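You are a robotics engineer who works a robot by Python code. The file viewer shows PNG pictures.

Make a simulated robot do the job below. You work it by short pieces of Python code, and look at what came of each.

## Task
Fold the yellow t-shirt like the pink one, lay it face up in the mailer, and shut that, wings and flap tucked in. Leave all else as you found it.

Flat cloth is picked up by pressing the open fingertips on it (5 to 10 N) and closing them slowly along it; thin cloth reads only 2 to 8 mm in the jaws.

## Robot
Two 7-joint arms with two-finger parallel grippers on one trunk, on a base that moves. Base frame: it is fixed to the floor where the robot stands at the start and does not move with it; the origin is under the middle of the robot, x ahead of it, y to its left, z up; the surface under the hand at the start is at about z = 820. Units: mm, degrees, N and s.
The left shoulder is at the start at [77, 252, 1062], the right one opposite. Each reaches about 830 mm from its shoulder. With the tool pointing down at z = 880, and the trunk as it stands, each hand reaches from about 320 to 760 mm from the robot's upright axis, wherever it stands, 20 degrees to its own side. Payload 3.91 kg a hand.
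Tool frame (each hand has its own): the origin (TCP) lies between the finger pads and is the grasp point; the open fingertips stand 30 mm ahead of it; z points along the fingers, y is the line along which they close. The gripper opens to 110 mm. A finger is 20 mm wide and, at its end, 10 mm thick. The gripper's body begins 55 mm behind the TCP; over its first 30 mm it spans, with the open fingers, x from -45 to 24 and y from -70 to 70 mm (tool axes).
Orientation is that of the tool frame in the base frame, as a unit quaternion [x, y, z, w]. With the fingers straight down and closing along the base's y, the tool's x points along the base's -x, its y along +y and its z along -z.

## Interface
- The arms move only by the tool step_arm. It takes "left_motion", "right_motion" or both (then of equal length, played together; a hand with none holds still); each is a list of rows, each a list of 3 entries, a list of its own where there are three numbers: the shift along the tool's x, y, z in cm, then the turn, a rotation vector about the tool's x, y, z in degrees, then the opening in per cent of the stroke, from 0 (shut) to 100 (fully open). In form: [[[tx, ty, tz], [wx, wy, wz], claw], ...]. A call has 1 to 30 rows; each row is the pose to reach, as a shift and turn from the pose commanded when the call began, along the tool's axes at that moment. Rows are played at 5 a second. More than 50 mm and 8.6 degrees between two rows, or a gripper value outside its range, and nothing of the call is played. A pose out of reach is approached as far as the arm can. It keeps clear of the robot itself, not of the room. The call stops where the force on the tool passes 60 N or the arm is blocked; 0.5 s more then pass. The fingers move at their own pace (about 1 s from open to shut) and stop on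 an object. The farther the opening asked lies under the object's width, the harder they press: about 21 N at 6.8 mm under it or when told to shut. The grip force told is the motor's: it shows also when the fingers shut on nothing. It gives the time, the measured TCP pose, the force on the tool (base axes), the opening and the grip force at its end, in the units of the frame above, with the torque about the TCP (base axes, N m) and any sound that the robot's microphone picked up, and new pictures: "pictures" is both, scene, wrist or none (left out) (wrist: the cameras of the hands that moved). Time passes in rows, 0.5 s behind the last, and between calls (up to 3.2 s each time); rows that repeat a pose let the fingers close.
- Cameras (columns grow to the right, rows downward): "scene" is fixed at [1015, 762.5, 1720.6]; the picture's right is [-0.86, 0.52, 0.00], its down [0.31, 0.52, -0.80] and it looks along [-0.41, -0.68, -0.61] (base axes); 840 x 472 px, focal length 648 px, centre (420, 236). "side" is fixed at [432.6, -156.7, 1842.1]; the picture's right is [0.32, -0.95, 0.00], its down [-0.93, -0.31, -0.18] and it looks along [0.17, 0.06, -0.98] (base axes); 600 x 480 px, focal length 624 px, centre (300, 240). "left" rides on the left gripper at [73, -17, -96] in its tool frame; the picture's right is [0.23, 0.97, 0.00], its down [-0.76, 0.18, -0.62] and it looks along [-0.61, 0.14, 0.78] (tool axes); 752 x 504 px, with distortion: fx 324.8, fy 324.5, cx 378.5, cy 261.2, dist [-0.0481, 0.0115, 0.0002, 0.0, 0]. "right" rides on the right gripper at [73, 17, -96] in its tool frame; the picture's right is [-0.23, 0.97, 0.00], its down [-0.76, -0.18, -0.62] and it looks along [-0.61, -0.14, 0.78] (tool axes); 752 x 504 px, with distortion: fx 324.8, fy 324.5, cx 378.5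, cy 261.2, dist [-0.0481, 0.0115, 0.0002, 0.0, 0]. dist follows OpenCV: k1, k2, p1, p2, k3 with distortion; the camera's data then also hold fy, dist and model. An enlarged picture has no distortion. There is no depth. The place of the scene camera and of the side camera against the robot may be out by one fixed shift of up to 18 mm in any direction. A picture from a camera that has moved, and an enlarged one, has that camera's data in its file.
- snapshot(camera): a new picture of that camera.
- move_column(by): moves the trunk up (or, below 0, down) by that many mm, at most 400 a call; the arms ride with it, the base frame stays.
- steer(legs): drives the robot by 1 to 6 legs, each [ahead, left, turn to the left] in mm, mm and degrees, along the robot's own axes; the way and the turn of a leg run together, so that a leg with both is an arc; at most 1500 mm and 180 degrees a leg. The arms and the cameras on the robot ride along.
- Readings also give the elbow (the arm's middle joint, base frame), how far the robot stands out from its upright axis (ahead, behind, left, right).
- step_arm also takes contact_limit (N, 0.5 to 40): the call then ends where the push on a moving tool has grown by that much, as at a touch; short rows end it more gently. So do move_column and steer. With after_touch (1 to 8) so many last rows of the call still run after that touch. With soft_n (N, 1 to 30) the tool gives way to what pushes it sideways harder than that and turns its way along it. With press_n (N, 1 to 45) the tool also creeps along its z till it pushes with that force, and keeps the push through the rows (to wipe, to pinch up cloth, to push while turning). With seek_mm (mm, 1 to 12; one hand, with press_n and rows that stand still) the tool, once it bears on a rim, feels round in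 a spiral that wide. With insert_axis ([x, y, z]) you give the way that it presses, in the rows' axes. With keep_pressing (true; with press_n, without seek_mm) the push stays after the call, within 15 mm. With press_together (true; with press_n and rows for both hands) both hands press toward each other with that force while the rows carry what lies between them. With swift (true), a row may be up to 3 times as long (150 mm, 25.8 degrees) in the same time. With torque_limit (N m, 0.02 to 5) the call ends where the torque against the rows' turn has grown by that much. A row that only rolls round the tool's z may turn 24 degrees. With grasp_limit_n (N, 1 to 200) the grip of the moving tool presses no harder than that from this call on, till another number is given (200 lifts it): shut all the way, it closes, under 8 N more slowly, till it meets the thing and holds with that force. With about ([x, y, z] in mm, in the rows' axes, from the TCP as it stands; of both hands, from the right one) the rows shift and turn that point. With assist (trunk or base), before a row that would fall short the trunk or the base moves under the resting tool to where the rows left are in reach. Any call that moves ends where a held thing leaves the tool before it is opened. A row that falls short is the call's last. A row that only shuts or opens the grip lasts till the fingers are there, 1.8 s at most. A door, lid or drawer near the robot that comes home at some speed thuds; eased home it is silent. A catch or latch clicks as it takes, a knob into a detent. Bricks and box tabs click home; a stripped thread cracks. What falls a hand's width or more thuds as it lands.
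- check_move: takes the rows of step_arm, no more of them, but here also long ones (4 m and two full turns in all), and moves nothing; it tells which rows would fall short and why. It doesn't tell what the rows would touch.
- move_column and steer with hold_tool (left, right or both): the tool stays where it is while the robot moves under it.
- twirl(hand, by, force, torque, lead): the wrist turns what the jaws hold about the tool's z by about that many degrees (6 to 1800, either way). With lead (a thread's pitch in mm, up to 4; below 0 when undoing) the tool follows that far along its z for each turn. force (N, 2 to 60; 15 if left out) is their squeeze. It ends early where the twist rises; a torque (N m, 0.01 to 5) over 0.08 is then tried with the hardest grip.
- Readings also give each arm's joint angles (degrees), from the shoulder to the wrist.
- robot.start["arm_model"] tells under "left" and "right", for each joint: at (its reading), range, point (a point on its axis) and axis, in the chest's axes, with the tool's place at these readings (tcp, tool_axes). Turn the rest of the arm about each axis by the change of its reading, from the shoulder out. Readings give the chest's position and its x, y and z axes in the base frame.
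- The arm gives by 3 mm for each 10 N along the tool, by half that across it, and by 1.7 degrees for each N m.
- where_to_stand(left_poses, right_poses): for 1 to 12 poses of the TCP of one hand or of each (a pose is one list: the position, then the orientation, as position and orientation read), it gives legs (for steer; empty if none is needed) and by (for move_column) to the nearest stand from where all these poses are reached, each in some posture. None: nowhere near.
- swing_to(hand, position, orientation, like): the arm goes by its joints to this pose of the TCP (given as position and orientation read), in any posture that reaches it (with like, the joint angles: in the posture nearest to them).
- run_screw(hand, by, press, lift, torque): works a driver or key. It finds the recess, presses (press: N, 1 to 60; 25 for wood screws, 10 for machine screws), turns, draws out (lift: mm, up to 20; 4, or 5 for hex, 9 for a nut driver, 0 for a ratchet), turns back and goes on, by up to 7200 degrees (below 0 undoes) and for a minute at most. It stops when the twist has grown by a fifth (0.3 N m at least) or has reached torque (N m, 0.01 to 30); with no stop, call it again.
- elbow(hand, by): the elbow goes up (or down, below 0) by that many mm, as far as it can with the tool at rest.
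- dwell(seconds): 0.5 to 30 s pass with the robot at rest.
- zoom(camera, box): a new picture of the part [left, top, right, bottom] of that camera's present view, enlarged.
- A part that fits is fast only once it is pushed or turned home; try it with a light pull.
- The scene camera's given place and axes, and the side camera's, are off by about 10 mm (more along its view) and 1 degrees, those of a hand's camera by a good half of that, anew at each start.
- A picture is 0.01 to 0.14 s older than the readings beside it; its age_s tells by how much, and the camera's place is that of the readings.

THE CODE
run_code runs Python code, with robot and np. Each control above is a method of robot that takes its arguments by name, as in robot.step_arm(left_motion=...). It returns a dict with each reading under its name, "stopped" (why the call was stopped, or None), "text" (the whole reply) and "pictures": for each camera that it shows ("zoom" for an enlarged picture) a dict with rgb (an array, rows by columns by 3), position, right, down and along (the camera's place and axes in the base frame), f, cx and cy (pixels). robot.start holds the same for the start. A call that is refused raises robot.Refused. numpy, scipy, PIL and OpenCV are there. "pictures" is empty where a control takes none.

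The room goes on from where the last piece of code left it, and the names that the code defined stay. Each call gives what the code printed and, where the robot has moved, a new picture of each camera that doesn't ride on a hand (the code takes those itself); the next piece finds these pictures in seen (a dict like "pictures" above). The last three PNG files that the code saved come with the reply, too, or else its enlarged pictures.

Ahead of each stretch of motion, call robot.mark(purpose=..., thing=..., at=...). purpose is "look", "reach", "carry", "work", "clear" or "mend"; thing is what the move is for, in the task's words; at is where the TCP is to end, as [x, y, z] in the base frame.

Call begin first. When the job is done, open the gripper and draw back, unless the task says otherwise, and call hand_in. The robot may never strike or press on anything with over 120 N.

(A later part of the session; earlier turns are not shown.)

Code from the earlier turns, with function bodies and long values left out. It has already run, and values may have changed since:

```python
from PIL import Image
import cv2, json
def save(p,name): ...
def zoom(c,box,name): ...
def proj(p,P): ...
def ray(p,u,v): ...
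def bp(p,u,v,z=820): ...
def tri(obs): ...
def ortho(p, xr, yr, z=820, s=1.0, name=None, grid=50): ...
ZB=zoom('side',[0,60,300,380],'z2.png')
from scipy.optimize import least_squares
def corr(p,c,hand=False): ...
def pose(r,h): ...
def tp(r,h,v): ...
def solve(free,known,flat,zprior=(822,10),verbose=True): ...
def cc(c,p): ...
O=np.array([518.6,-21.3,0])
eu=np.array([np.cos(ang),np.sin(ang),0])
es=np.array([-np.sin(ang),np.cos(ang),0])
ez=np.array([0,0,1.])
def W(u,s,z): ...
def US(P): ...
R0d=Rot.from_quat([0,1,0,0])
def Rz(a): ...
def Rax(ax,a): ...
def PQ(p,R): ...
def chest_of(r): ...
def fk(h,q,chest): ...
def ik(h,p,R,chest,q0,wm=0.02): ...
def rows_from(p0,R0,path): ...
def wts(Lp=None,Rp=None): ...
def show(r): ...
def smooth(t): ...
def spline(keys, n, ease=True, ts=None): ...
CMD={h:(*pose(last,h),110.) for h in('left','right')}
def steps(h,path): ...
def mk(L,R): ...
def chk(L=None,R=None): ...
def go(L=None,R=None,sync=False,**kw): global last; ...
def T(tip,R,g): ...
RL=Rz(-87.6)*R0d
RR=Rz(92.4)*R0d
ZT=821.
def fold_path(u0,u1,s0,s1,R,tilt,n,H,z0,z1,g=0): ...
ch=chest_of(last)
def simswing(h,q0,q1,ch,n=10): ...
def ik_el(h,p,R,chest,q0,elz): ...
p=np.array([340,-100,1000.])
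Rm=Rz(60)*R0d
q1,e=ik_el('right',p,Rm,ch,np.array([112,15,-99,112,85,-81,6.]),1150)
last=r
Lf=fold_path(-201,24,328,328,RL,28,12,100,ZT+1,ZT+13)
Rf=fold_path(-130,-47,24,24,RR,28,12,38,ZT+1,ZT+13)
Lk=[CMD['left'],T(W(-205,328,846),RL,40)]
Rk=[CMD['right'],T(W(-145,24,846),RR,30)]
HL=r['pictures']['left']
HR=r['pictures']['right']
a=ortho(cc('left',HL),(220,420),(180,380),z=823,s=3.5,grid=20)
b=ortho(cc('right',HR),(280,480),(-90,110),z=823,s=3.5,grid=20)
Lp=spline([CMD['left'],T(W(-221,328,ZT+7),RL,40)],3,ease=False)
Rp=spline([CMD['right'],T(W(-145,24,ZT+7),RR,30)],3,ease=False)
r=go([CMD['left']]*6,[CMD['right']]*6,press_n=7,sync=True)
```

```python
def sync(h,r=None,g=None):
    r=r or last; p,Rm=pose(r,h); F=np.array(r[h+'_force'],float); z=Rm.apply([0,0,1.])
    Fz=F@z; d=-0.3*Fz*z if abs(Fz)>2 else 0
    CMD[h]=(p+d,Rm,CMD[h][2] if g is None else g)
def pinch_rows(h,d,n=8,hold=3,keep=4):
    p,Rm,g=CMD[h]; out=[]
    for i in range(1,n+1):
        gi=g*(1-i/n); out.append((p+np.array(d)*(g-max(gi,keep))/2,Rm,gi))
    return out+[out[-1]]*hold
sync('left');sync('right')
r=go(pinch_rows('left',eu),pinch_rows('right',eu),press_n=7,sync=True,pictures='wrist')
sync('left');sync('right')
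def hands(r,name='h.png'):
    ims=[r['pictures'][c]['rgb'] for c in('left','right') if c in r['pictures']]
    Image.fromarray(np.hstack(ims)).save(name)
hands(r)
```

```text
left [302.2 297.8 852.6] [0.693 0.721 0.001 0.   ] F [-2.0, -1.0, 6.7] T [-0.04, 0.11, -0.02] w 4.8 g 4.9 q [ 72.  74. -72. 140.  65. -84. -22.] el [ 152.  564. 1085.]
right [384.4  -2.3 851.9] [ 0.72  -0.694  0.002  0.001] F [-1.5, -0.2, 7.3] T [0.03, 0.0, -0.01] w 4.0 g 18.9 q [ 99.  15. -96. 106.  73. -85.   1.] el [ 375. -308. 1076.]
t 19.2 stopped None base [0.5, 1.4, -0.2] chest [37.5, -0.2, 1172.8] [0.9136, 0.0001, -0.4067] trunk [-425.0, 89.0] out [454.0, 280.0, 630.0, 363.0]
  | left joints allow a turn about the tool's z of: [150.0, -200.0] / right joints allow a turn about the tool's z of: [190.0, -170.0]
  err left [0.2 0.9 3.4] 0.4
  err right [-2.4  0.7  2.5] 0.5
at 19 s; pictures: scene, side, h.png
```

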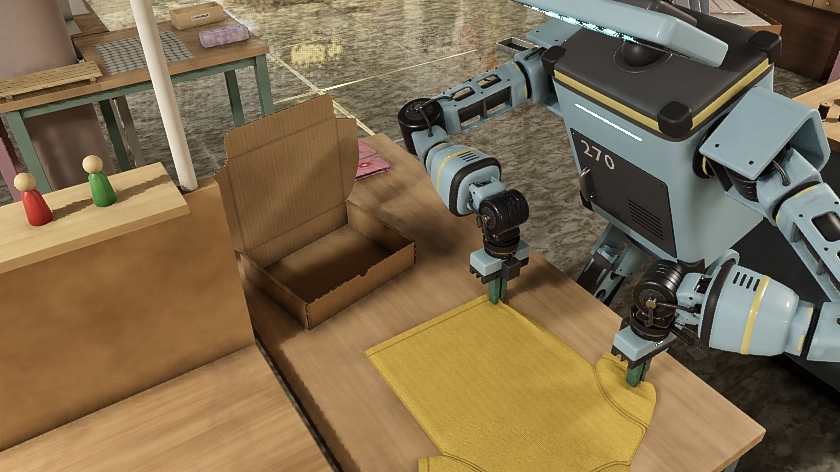

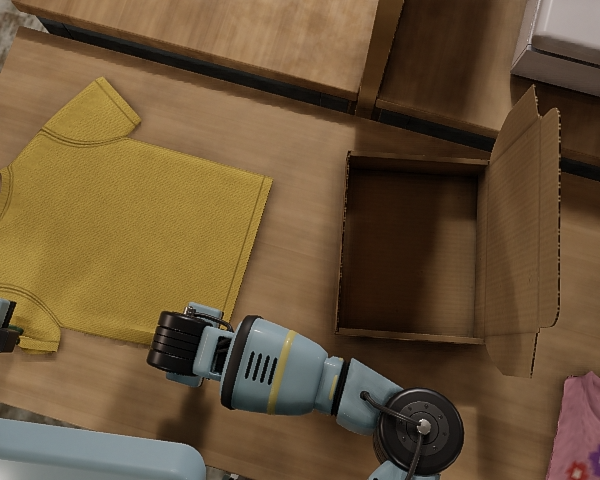

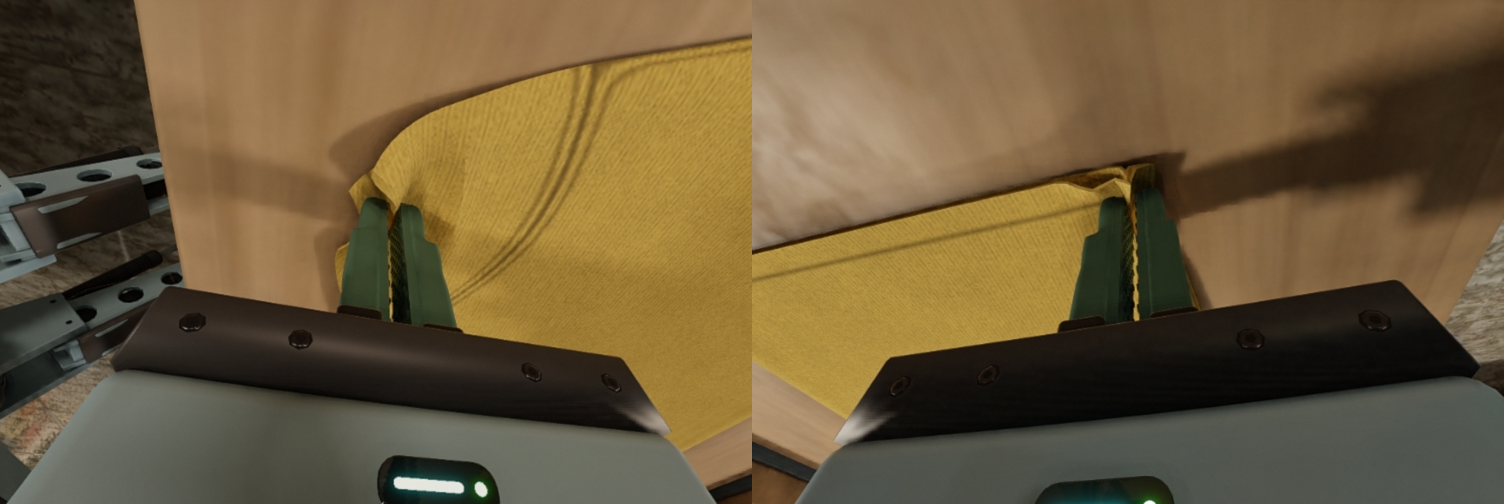

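```python
def ymask(im):
    hsv=cv2.cvtColor(im,cv2.COLOR_RGB2HSV); return ((hsv[...,0]>=19)&(hsv[...,0]<=32)&(hsv[...,1]>135)&(hsv[...,2]>60)).astype('u1')
def sortho(p,ur=(-300,300),sr=(-40,480),z=823,s=1.5,name=None,grid=20):
    us=np.arange(ur[1],ur[0],-1/s); ss=np.arange(sr[1],sr[0],-1/s)
    SS,UU=np.meshgrid(ss,us); P=O+UU[...,None]*eu+SS[...,None]*es+z*ez
    uv,zz=proj(p,P); uv[zz<=0]=-10
    im=cv2.remap(p['rgb'],uv[...,0].astype('f4'),uv[...,1].astype('f4'),cv2.INTER_CUBIC).copy(); raw=im.copy()
    ov=im.copy()
    for x in range(int(np.ceil(ur[0]/grid)*grid),int(ur[1]),grid):
        r=int(round((ur[1]-x)*s)); cv2.line(ov,(0,r),(im.shape[1],r),(255,255,255),1)
    for y in range(int(np.ceil(sr[0]/grid)*grid),int(sr[1]),grid):
        c=int(round((sr[1]-y)*s)); cv2.line(ov,(c,0),(c,im.shape[0]),(255,255,255),1)
    im=cv2.addWeighted(im,0.85,ov,0.15,0)
    for x in range(int(np.ceil(ur[0]/grid)*grid),int(ur[1]),grid):
        r=int(round((ur[1]-x)*s)); cv2.putText(im,str(x),(2,r+4),0,0.35,(0,255,255),1)
    for y in range(int(np.ceil(sr[0]/grid)*grid),int(sr[1]),grid):
        c=int(round((sr[1]-y)*s)); cv2.putText(im,str(y),(c-10,12),0,0.35,(0,255,255),1)
    if name: Image.fromarray(im).save(name)
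    return im,raw
def look_shirt(ur=(-300,300),sr=(-40,480),z=823,s=1.5,sb=[0,60,300,400],cb=[340,270,700,472]):
    a=cc('side',robot.zoom(camera='side',box=sb)['pictures']['zoom']); b=cc('scene',robot.zoom(camera='scene',box=cb)['pictures']['zoom'])
    A,ra=sortho(a,ur,sr,z,s);B,rb=sortho(b,ur,sr,z,s)
    Image.fromarray(np.hstack([A,B])).save('o1.png')
    return a,b,ra,rb
def edges(raw,ur=(-300,300),sr=(-40,480),s=1.5,ss=(20,100,200),us=(0,100)):
    m=cv2.morphologyEx(ymask(raw),cv2.MORPH_OPEN,np.ones((3,3),'u1'))
    for x in ss:
        i=np.nonzero(m[:,int((sr[1]-x)*s)])[0]
        if len(i): print(' s',x,'u',round(ur[1]-(i.max()+.5)/s,1),round(ur[1]-(i.min()-.5)/s,1),end=';')
    for x in us:
        i=np.nonzero(m[int((ur[1]-x)*s)])[0]
        if len(i): print(' u',x,'s',round(sr[1]-(i.max()+.5)/s,1),round(sr[1]-(i.min()-.5)/s,1),end=';')
    print()
edges(sortho(cc('side',ZB))[1],ss=(20,100,200,336))
a,b,ra,rb=look_shirt(); edges(ra,ss=(20,100,200,336))
print(US(CMD['left'][0]),US(CMD['right'][0]))
```

```text
s 20 u -166.3 165.0; s 100 u -165.7 166.3; s 200 u -165.0 166.3; s 336 u -229.0 261.0; u 0 s 0.3 329.0; u 100 s 1.7 426.3;
 s 20 u -73.0 163.0; s 100 u -98.3 162.3; s 200 u -166.3 163.0; s 336 u -187.0 255.7; u 0 s 2.3 431.7; u 100 s 2.3 425.0;
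[-202.84475298  327.88476726  850.58874396] [-133.283768     24.59368342  849.70962538]
at 19 s; pictures: o1.png
```

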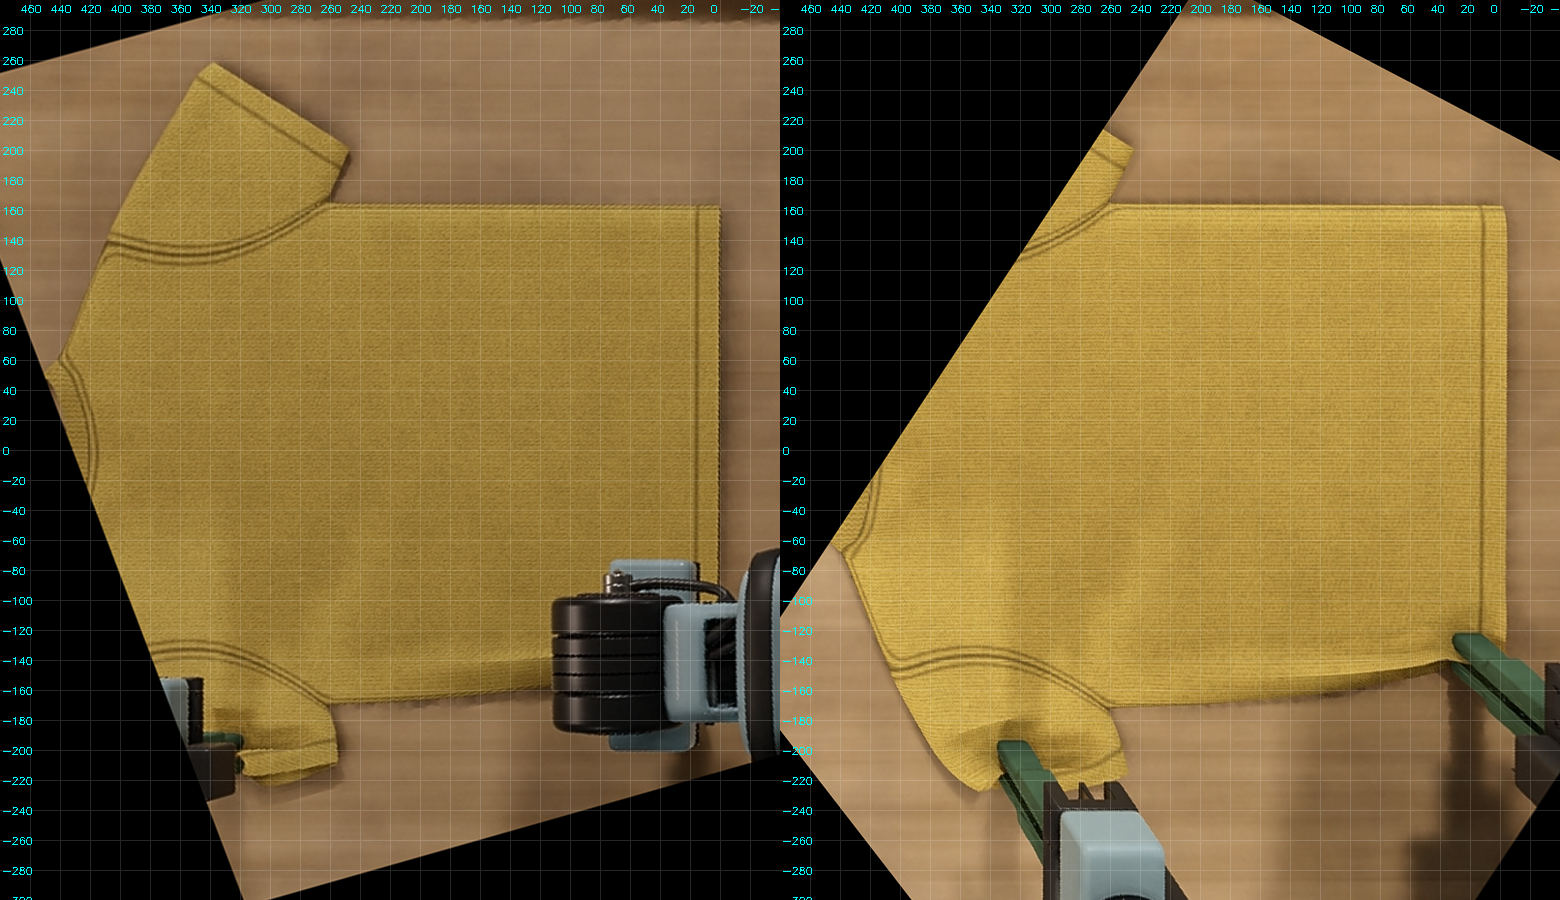

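```python
Lf=fold_path(-202.8,15,328,328,RL,28,18,96,ZT+1,ZT+14); Rf=fold_path(-133.3,-54,24.5,24.5,RR,28,18,31,ZT+1,ZT+14)
print(steps('left',Lf),steps('right',Rf))
c_=chk(Lf,Rf)
if 'every row' in c_['text']:
    robot.mark(purpose='work',thing='yellow t-shirt: fold the near side in',at=[float(x) for x in Lf[-1][0]])
    r=go(Lf,Rf,pictures='wrist'); hands(r)
    a,b,ra,rb=look_shirt()
```

```text
(np.float64(22.223120867891506), np.float64(2.8908493117925964)) (np.float64(9.058770991371025), np.float64(2.890849311792596))
CHK every row is in reach
left [534.2 307.6 861.7] [ 0.672  0.7   -0.174 -0.168] F [-0.1, 0.1, 0.9] T [0.03, 0.04, -0.03] w 4.5 g 4.3 q [  99.   34.  -86.   60.   95. -104.  -62.] el [ 338.  415. 1090.]
right [479.7   2.  860.3] [ 0.702 -0.669 -0.17   0.174] F [0.6, 0.0, 0.9] T [-0.01, -0.01, -0.01] w 3.8 g 18.2 q [ 98.   2. -88.  58.  98. -99. -35.] el [ 378. -235. 1073.]
t 23.3 stopped None base [0.5, 1.4, -0.2] chest [39.5, -1.1, 1171.3] [0.9125, 0.0, -0.409] trunk [-425.0, 89.0] out [684.0, 280.0, 481.0, 312.0]
  | left joints allow a turn about the tool's z of: [110.0, -230.0] / right joints allow a turn about the tool's z of: [210.0, -130.0]
  err left [ 0.3 -0.   0.2] 0.1
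  err right [ 2.   0.5 -1.2] 0.5
at 24 s; pictures: scene, side, h.png, o1.png
```

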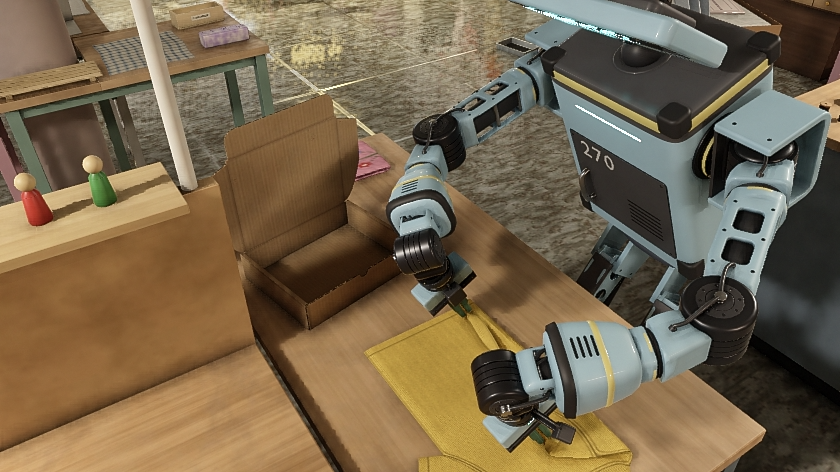

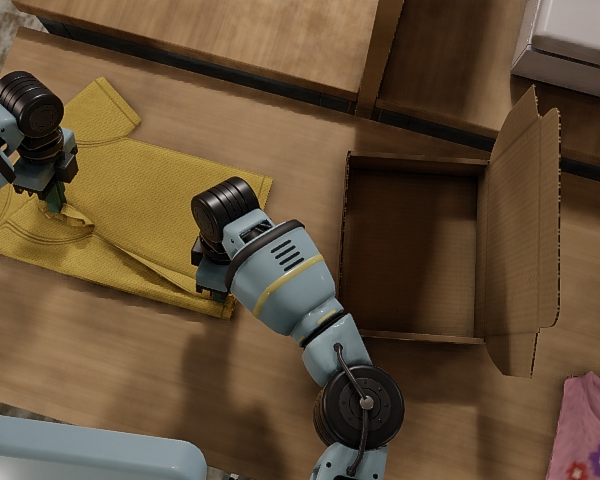

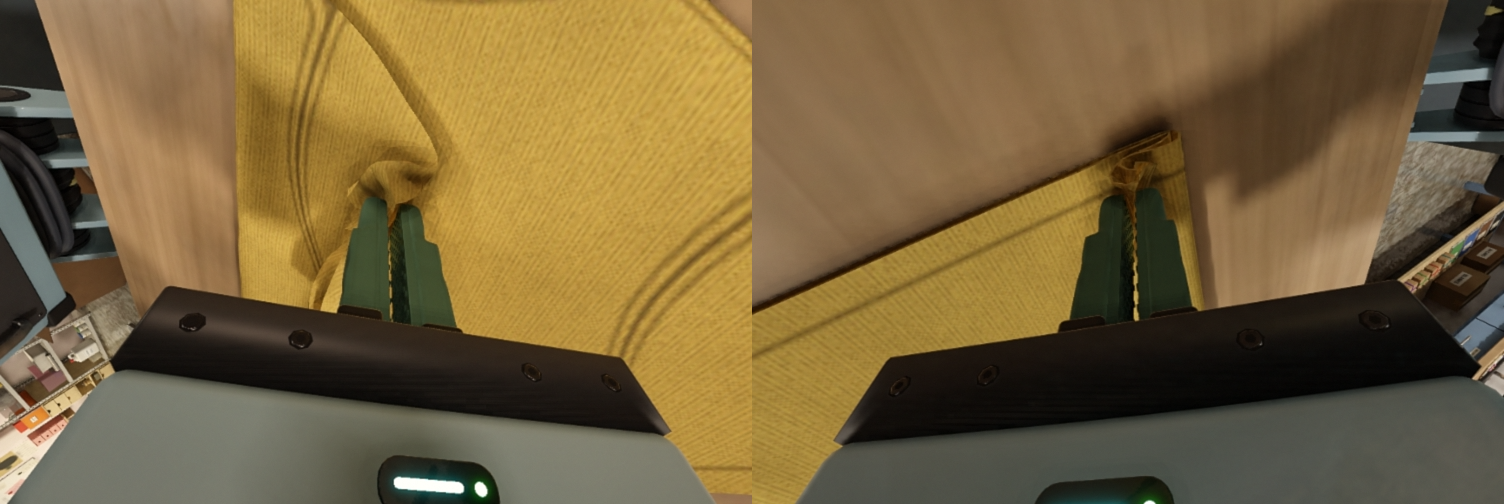

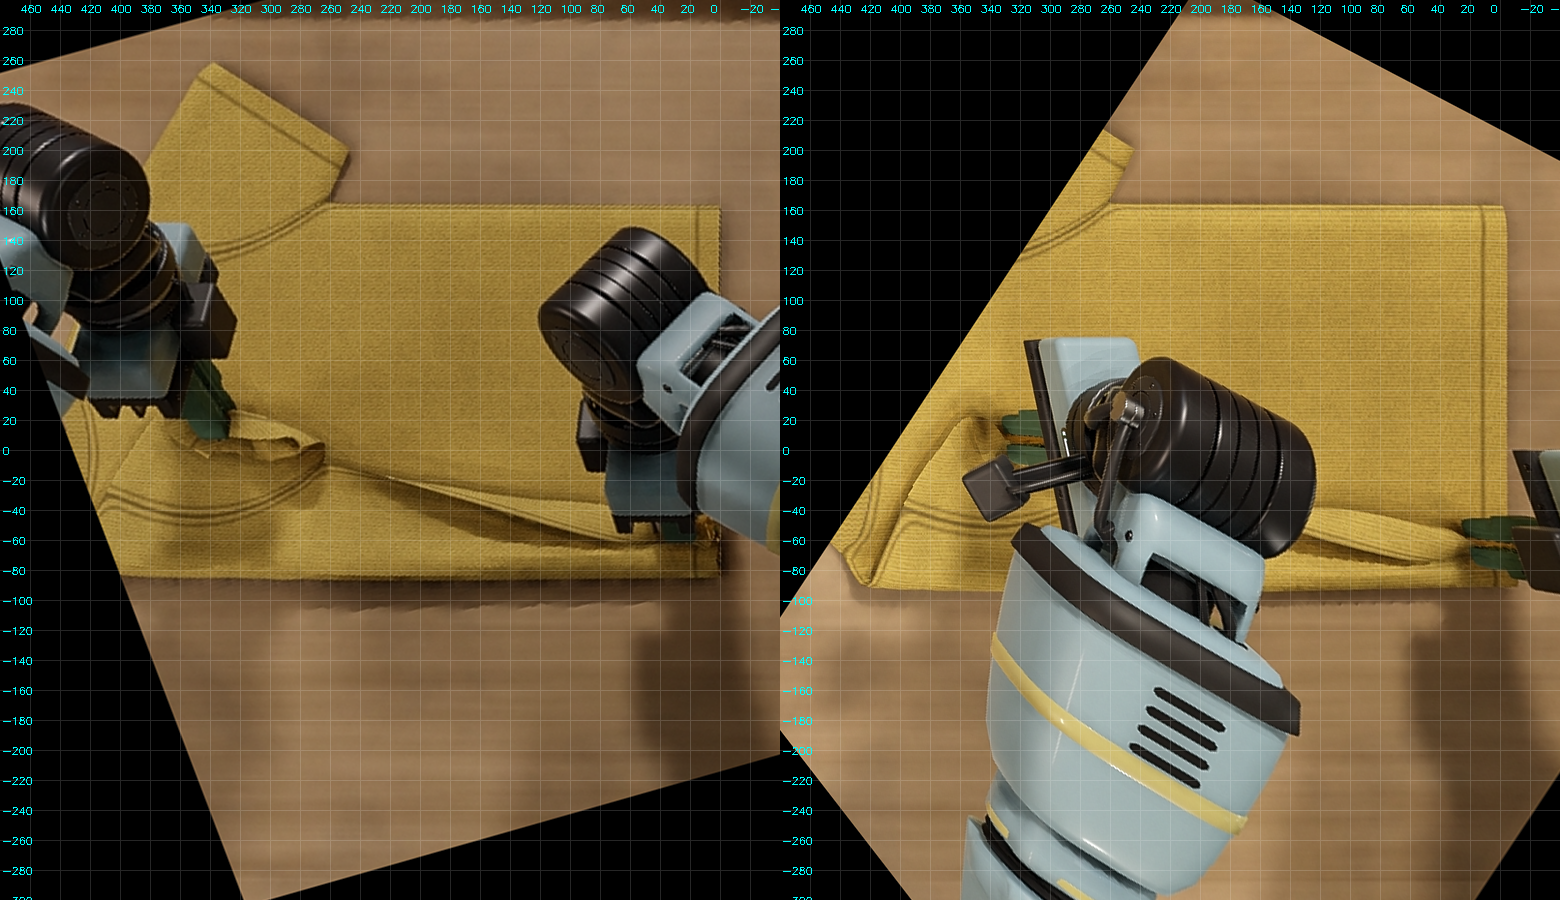

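```python
def comb(u0,du,s0,R,tilt,sg,g=26,zc=13,up=45,gend=40):
    ks=[(0,14,tilt,0),(0.03,17,tilt,g*0.6),(0.08,17.5,tilt*0.9,g),(0.2,16,tilt*0.7,g),(0.35,zc+1.5,tilt*0.45,g),(0.52,zc,tilt*0.25,g),(0.7,zc,tilt*0.1,g),(0.88,zc+1,0,g),(1.05,zc+8,0,g),(1.2,zc+20,0,(g+gend)/2),(1.3,up,0,gend)]
    return [T(W(u0+du*a,s0,ZT+z),Rax(es,t)*R,gg) for a,z,t,gg in ks[1:]]
Lc=comb(15,80,328,RL,28,1); Rc=comb(-54,56,24.5,RR,28,1,gend=30)
print(steps('left',Lc),steps('right',Rc))
c_=chk(Lc,Rc)
if 'every row' in c_['text']:
    robot.mark(purpose='clear',thing='yellow t-shirt: let the near flap go and unroll its edge',at=[float(x) for x in Lc[-1][0]])
    r=go(Lc,Rc,pictures='wrist'); hands(r)
    a,b,ra,rb=look_shirt()
```

```text
(np.float64(16.970562748477114), np.float64(6.999999999999998)) (np.float64(14.647866738880461), np.float64(6.999999999999998))
CHK every row is in reach
left [623.9 311.6 896.4] [ 0.692  0.722 -0.003  0.001] F [-0.1, -1.1, -0.2] T [0.0, -0.01, -0.04] w 40.2 g 0.2 q [103.  36. -83.  64.  82. -86. -61.] el [ 340.  425. 1111.]
right [538.6   3.5 895. ] [ 0.724 -0.69  -0.003 -0.002] F [0.9, 0.4, 0.2] T [0.02, 0.01, -0.02] w 30.8 g 0.0 q [105.   7. -90.  73.  82. -86. -27.] el [ 384. -267. 1110.]
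t 26.1 stopped None base [0.5, 1.4, -0.2] chest [39.5, -1.1, 1171.7] [0.9129, 0.0, -0.4083] trunk [-425.0, 89.0] out [681.0, 280.0, 494.0, 329.0]
  | left joints allow a turn about the tool's z of: [110.0, -230.0] / right joints allow a turn about the tool's z of: [200.0, -140.0]
  err left [0.1 0.2 0.4] 0.4
  err right [ 2.2 -0.5 -1. ] 0.5
at 26 s; pictures: scene, side, h.png, o1.png
```

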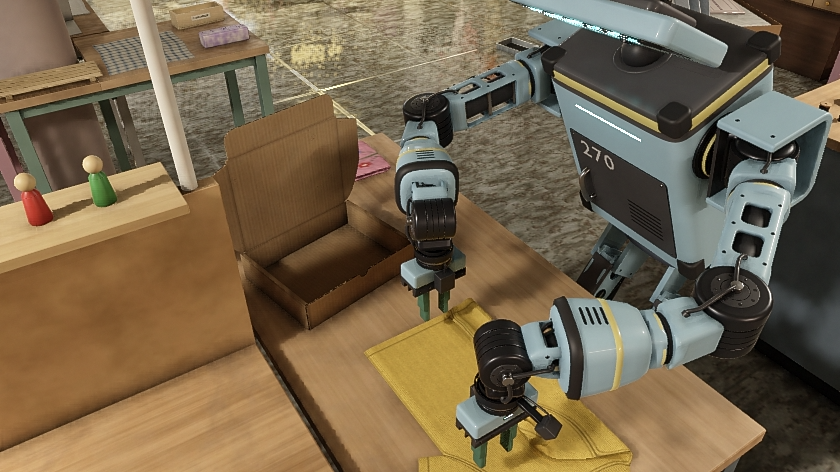

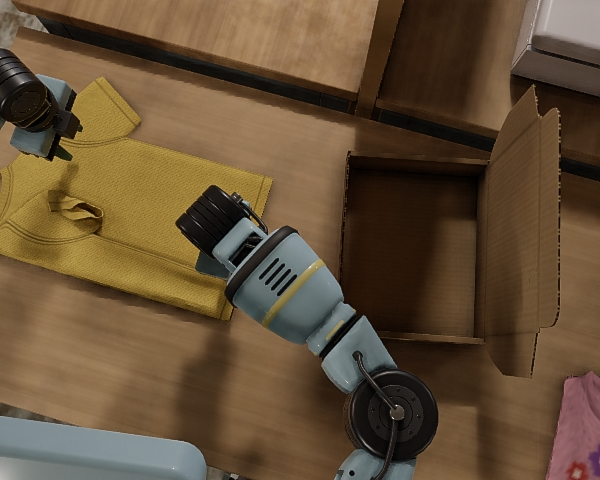

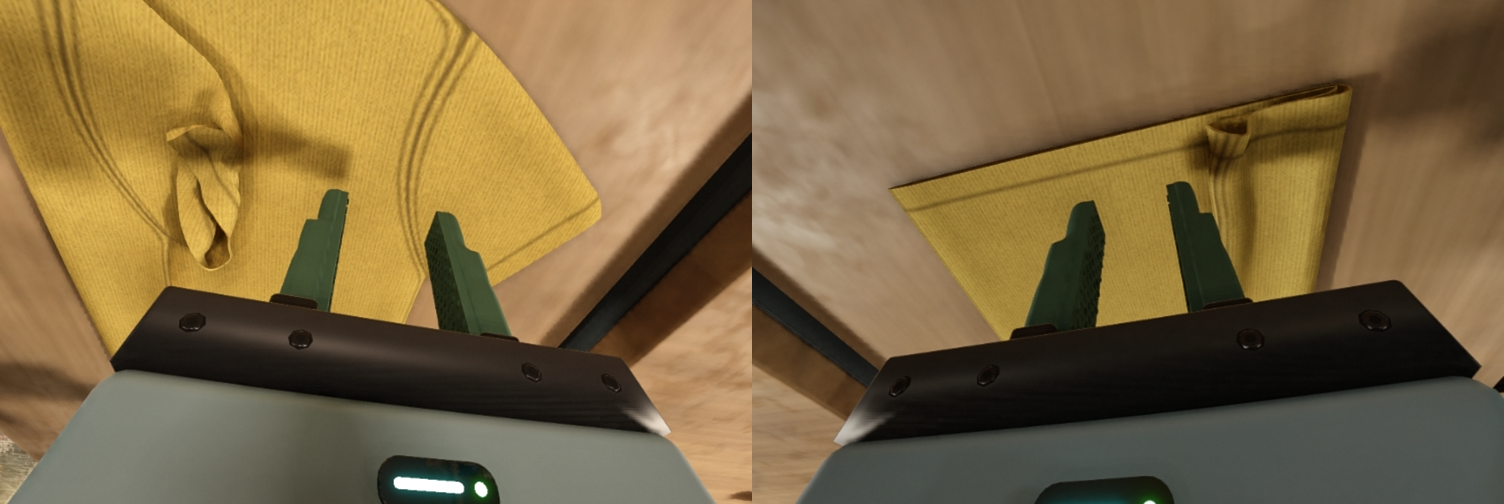

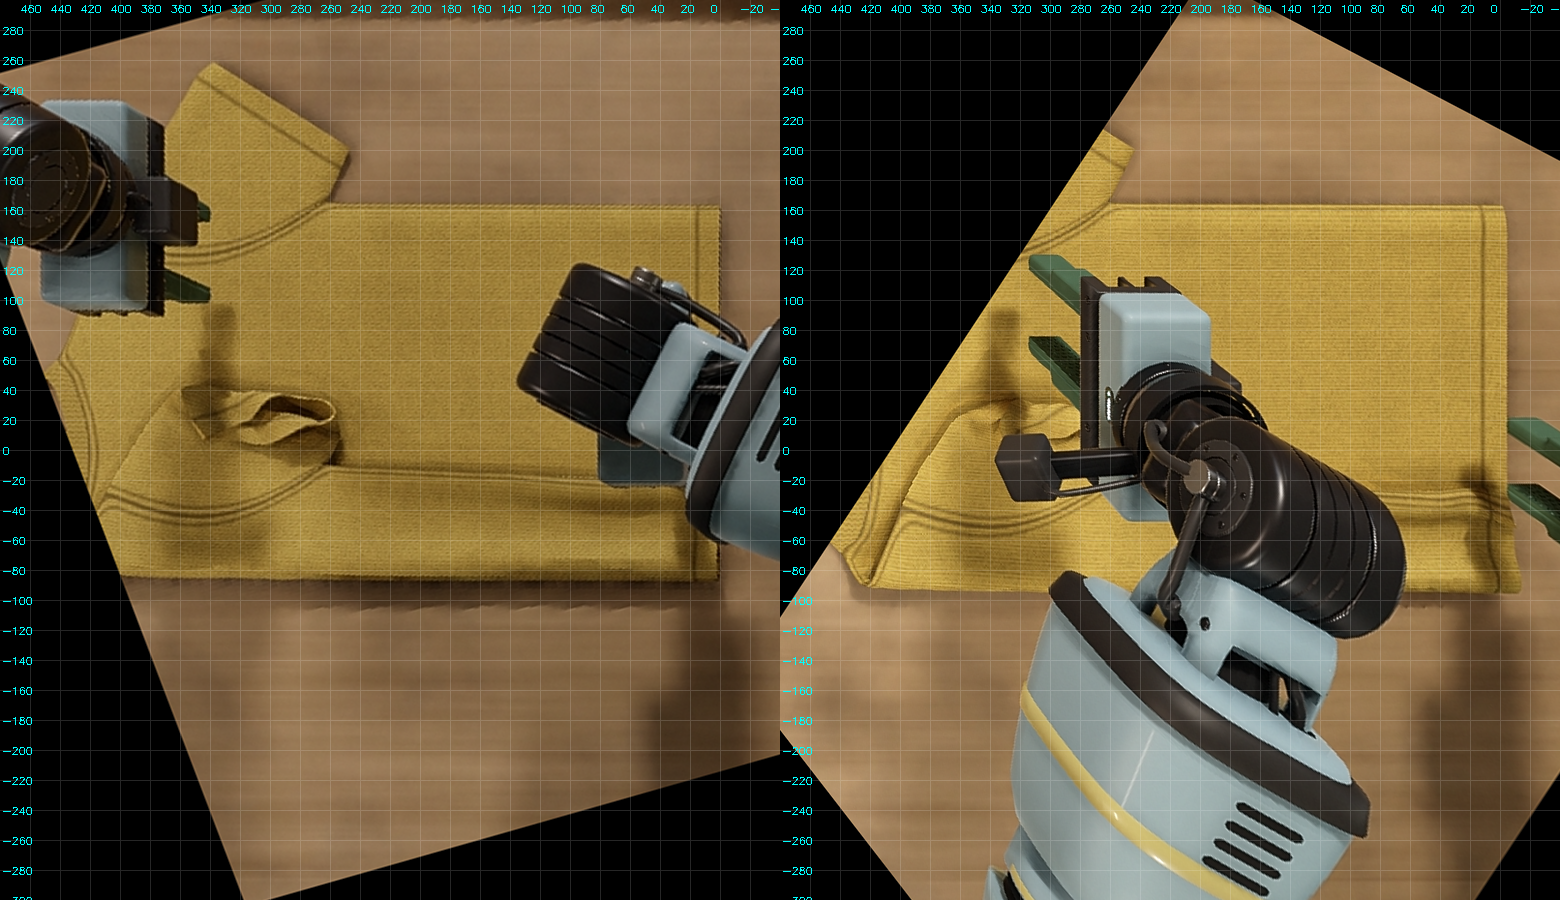

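```python
za=zoom('left',[100,60,340,300],'z1.png')
zb=zoom('side',[20,160,130,260],'z2.png')
zc=zoom('right',[400,60,620,240],'z3.png')
```

```text
at 26 s; pictures: z1.png, z2.png, z3.png
```

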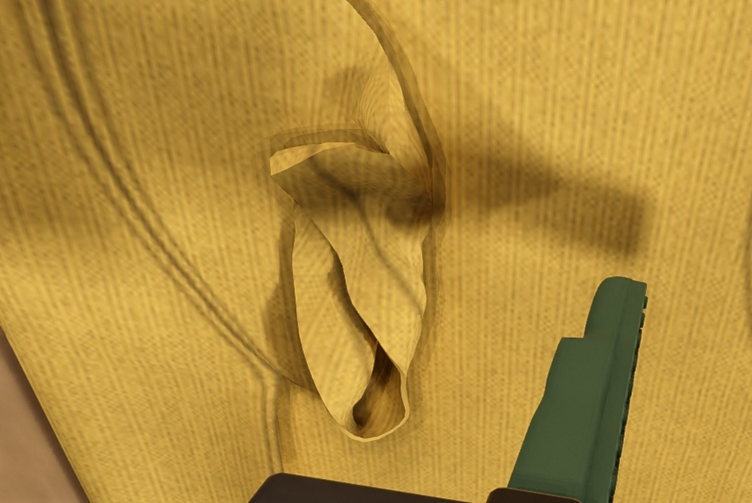

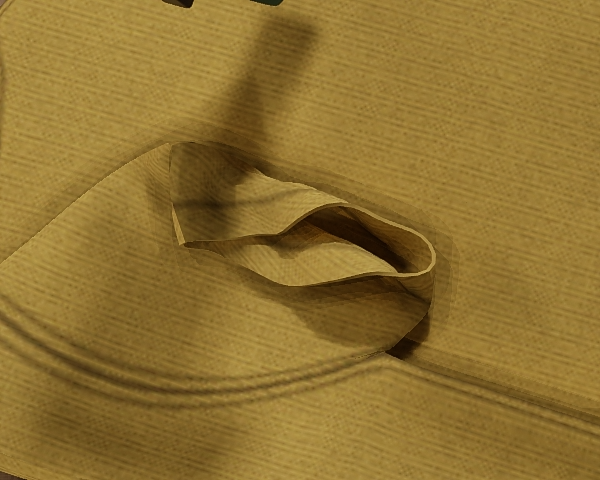

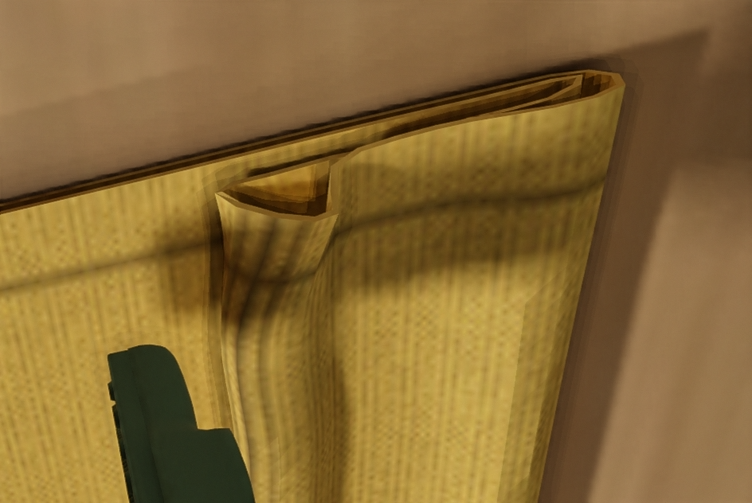

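```python
zaL=cc('left',za); zbS=cc('side',zb)
for nm,a_,b_ in [('tip',(272,174),(183,245)),('tip2',(272,152),(172,205)),('loop',(368,441),(437,260)),('lipin',(297,280),(293,285)),('lipout',(405,372),(345,204)),('bend',(443,205),(180,142)),('armpit',(270,378),(386,352))]:
    P,e=tri([(zaL,*a_),(zbS,*b_)]); print(nm,US(P).round(1),np.round(e,1))
zd=zoom('scene',[470,400,580,472],'z1.png')
```

```text
tip [  5.6 333.4 842.8] [0.5 0.5]
tip2 [ 14.2 340.4 850.8] [3. 3.]
loop [ 22.1 249.5 841.3] [2.1 2.1]
lipin [  2.4 298.  832. ] [1.2 1.2]
lipout [ 34.1 283.8 845. ] [0.5 0.5]
bend [ 42.9 340.7 850.6] [5.5 5.5]
armpit [-11.4 259.6 831.2] [1.5 1.5]
at 26 s; pictures: z1.png
```

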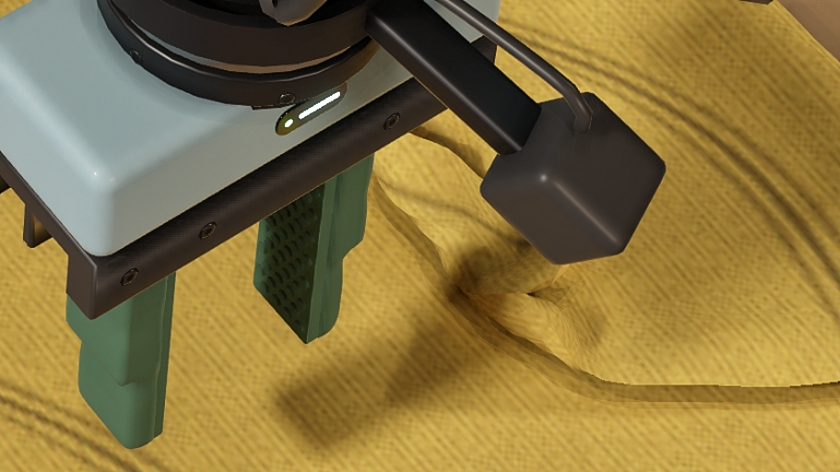

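```python
robot.mark(purpose='mend',thing='yellow t-shirt: smooth the curled near cuff and hem corner',at=[float(x) for x in W(28,326,856)])
Lp=spline([CMD['left'],T(W(10,326,868),RL,10),T(W(-20,326,852),RL,4),T(W(-22,326,832),RL,4)],10)
Rp=spline([CMD['right'],T(W(-40,18,862),RR,10),T(W(-62,16,848),RR,4),T(W(-63,16,833),RR,4)],10)
print(steps('left',Lp),steps('right',Rp))
r=go(Lp,Rp)
r=go([CMD['left']]*5,[CMD['right']]*5,press_n=3,sync=True,pictures='wrist'); hands(r)
```

```text
(np.float64(19.719842808612537), np.float64(0.0)) (np.float64(13.69750990008749), np.float64(0.0))
left [483.8 303.1 861.2] [0.692 0.721 0.001 0.   ] F [-0.7, -0.2, 0.1] T [-0.01, -0.02, 0.0] w 5.1 g 0.1 q [ 97.  56. -87. 104.  78. -81. -39.] el [ 260.  512. 1104.]
right [456.   -7.1 862.1] [ 0.722 -0.692 -0.003 -0.002] F [0.5, -0.1, 0.4] T [-0.02, -0.01, -0.03] w 3.5 g 0.1 q [101.  14. -94.  94.  78. -84. -12.] el [ 378. -305. 1092.]
t 28.6 stopped None base [0.5, 1.4, -0.2] chest [37.8, 0.4, 1171.8] [0.9135, 0.0, -0.4069] trunk [-425.0, 89.0] out [540.0, 280.0, 579.0, 364.0]
  | left joints allow a turn about the tool's z of: [130.0, -210.0] / right joints allow a turn about the tool's z of: [200.0, -160.0]
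  err left [ 0.8 -0.4 -0.8] 0.1
  err right [ 1.   0.9 -0.9] 0.4
left [482.8 303.9 856.2] [0.692 0.721 0.001 0.   ] F [-1.0, 0.4, 0.9] T [0.0, 0.01, -0.03] w 3.7 g 0.0 q [ 96.  56. -87. 103.  77. -81. -39.] el [ 261.  510. 1099.]
right [456.6  -8.8 856.2] [ 0.722 -0.692 -0.003 -0.002] F [0.8, -0.3, 1.2] T [-0.06, 0.06, -0.01] w 3.4 g 0.0 q [101.  14. -94.  93.  77. -83. -12.] el [ 376. -306. 1085.]
t 30.0 stopped None base [0.5, 1.4, -0.2] chest [37.7, 0.5, 1171.8] [0.9135, 0.0, -0.4069] trunk [-425.0, 89.0] out [540.0, 280.0, 579.0, 364.0]
  | left joints allow a turn about the tool's z of: [130.0, -210.0] / right joints allow a turn about the tool's z of: [200.0, -160.0]
  err left [-0.2  0.4 -5.8] 0.1
  err right [ 1.6 -0.8 -6.8] 0.4
at 30 s; pictures: scene, side, h.png
```

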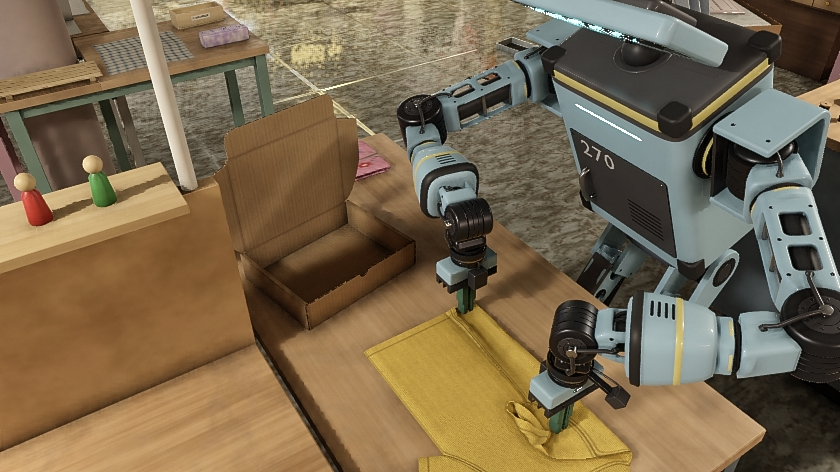

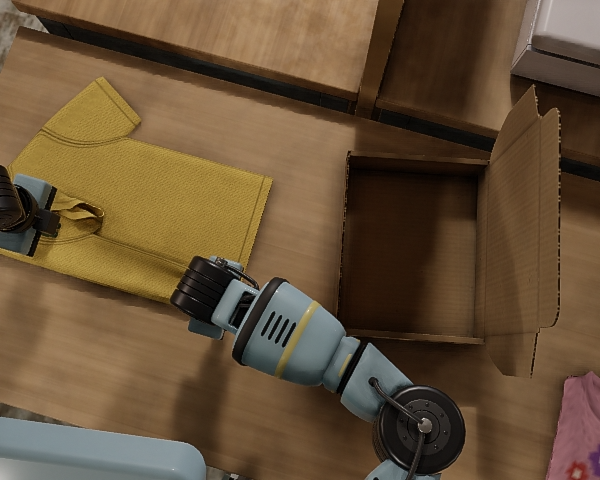

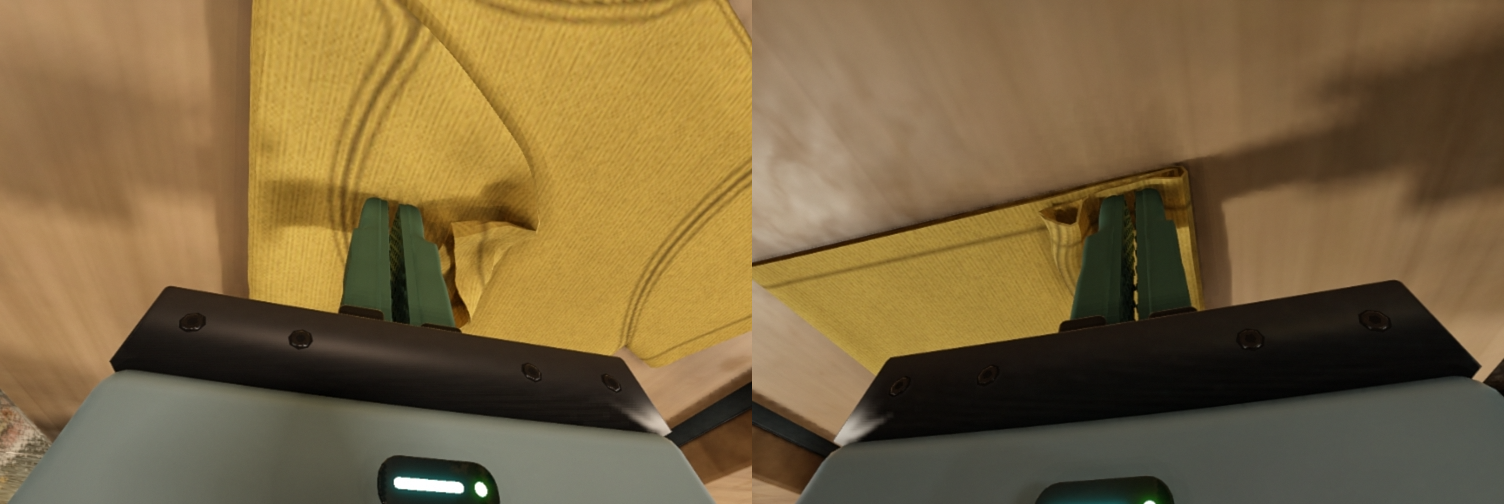

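```python
def spread_rows(h,d,gend,n=12,pre=2):
    p,Rm,g=CMD[h]; out=[(p,Rm,g)]*pre
    for i in range(1,n+1):
        gi=g+(gend-g)*i/n; out.append((p+np.array(d)*(gi-g)/2,Rm,gi))
    return out
r=go(spread_rows('left',eu,102),spread_rows('right',eu,62),press_n=3,sync=True,pictures='wrist'); hands(r)
sync('left');sync('right')
a,b,ra,rb=look_shirt()
```

```text
left [531.3 306.3 855.7] [ 0.691  0.723 -0.002  0.   ] F [-0.6, -0.5, 3.3] T [0.0, 0.01, -0.03] w 100.9 g 0.0 q [ 97.  49. -86.  90.  79. -82. -46.] el [ 286.  486. 1097.]
right [484.5  -6.6 855.3] [ 0.722 -0.692 -0.004  0.   ] F [-0.5, 0.6, 2.6] T [-0.01, 0.11, -0.03] w 61.8 g 0.7 q [101.  12. -93.  86.  78. -83. -18.] el [ 380. -294. 1087.]
t 33.3 stopped None base [0.5, 1.4, -0.2] chest [37.5, -0.3, 1172.9] [0.9137, 0.0, -0.4065] trunk [-425.0, 89.0] out [598.0, 280.0, 555.0, 356.0]
  | left joints allow a turn about the tool's z of: [120.0, -220.0] / right joints allow a turn about the tool's z of: [210.0, -150.0]
  err left [-0.5  0.3 -0.5] 0.4
  err right [-1.1  1.  -0.9] 0.3
at 33 s; pictures: scene, side, h.png, o1.png
```

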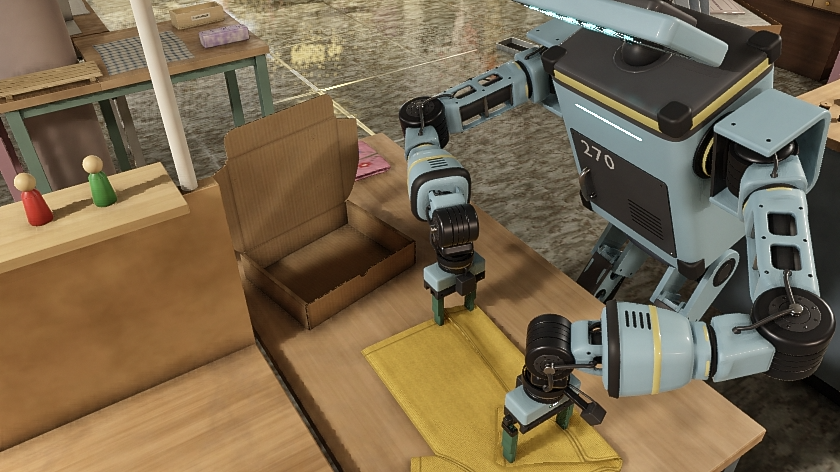

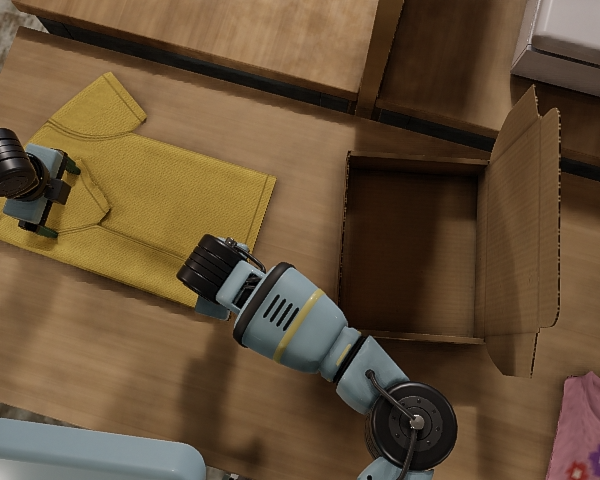

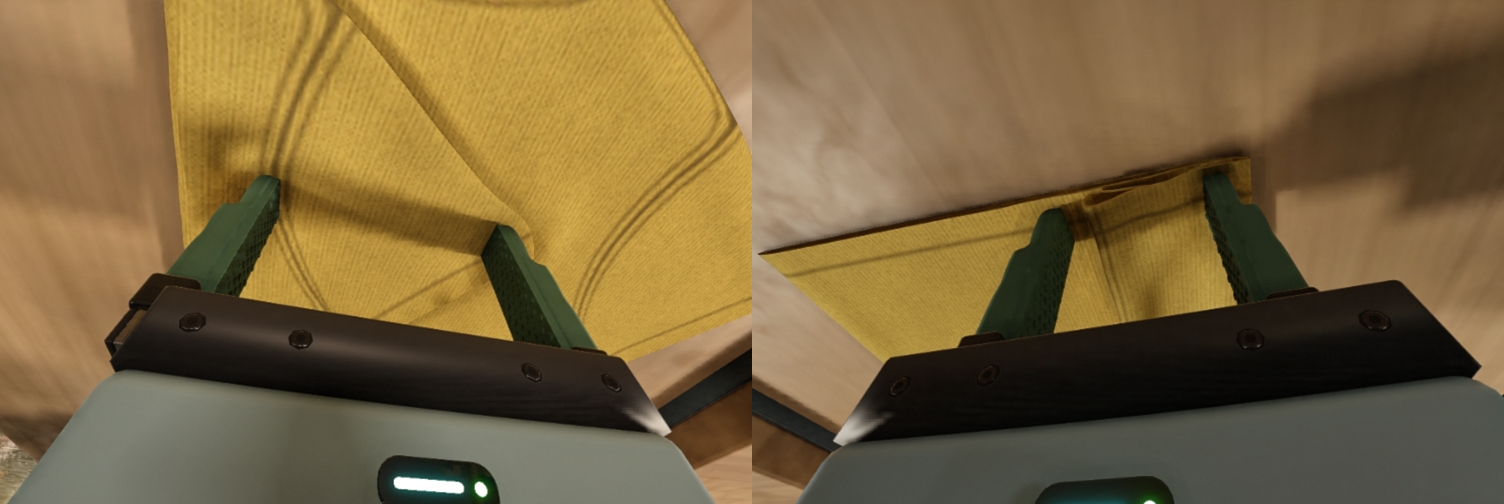

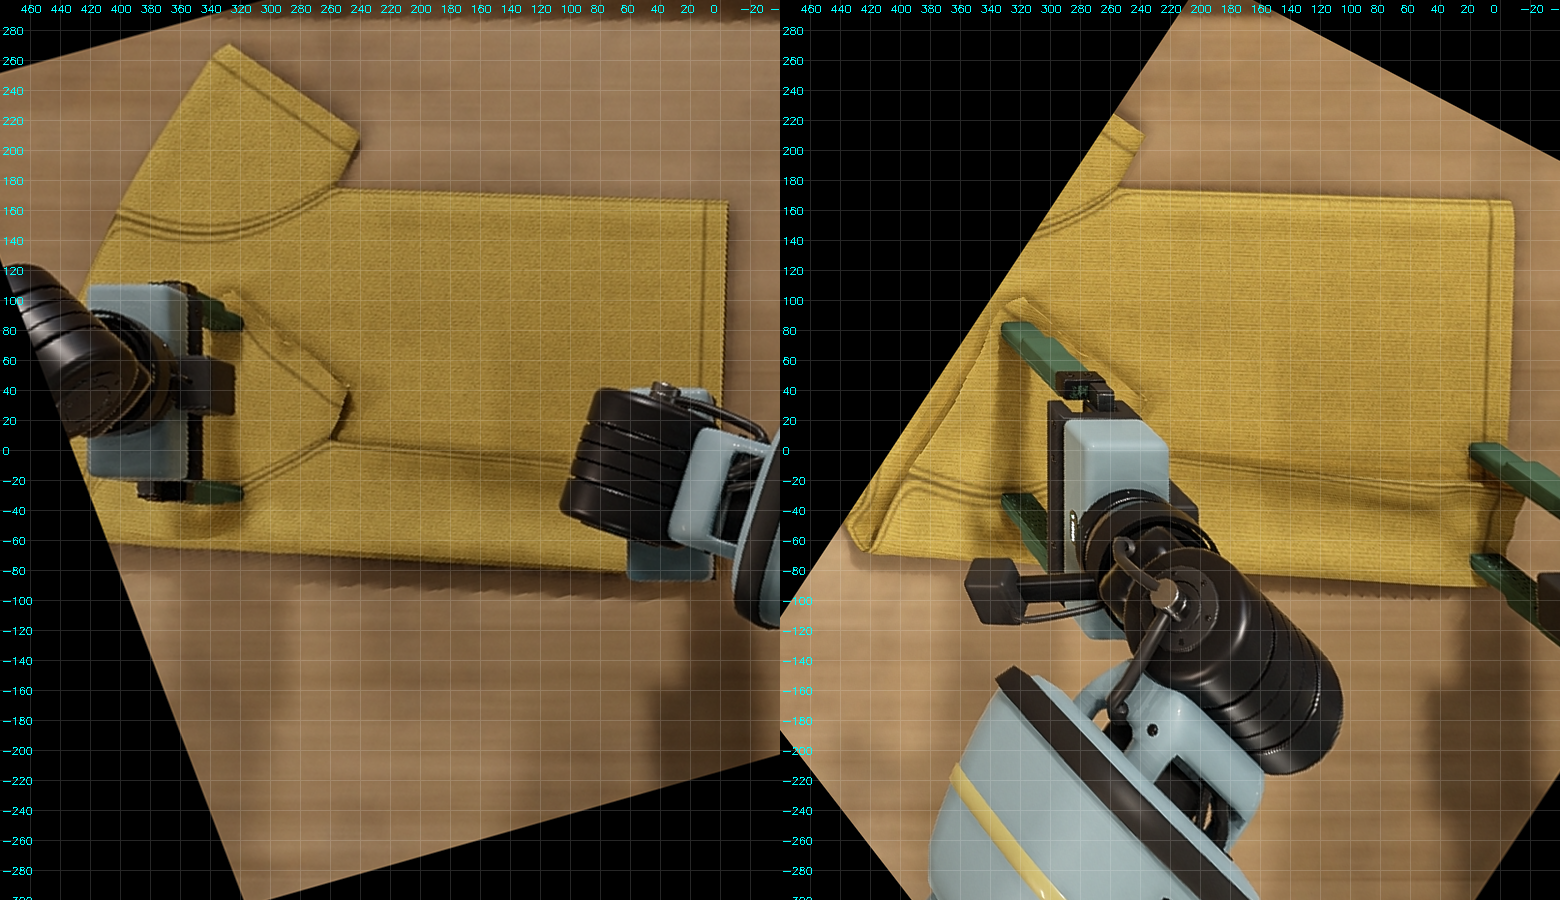

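```python
zt_=cc('scene',zoom('scene',[520,90,780,350],'z1.png'))
sc=cc('scene',seen['scene'])
def sym(p,a,b):
    f=lambda v: np.concatenate([proj(p,[v[0],v[1],v[2]])[0]-a,proj(p,[v[0],-v[1],v[2]])[0]-b])
    s=least_squares(f,[100,80,1000.]); return s.x.round(),s.fun.round(1)
print(sym(sc,(675,248),(590,207)),sym(sc,(660,187),(571,130)))
for y in (60,100,140): 
    d=ray(sc,680,270); t=(y-sc['position'][1])/d[1]; print((sc['position']+t*d).round())
edges(ra,ss=(10,60,120,180,230,280,328),us=(120,150))
```

```text
(array([ 23., 116., 877.]), array([-3.8,  5.5,  4.2, -6.2])) (array([ 126.,  123., 1084.]), array([ 0.7, -1.2, -0.8,  1.3]))
[-117.   60.  731.]
[-52. 100. 788.]
[ 13. 140. 845.]
 s 10 u 41.7 167.0; s 60 u 41.7 167.0; s 120 u -77.0 169.7; s 180 u -73.7 171.0; s 230 u -71.0 173.0; s 280 u -69.0 238.3; s 328 u -66.3 269.0; u 120 s -2.3 421.0; u 150 s -3.0 407.0;
at 33 s; pictures: z1.png
```

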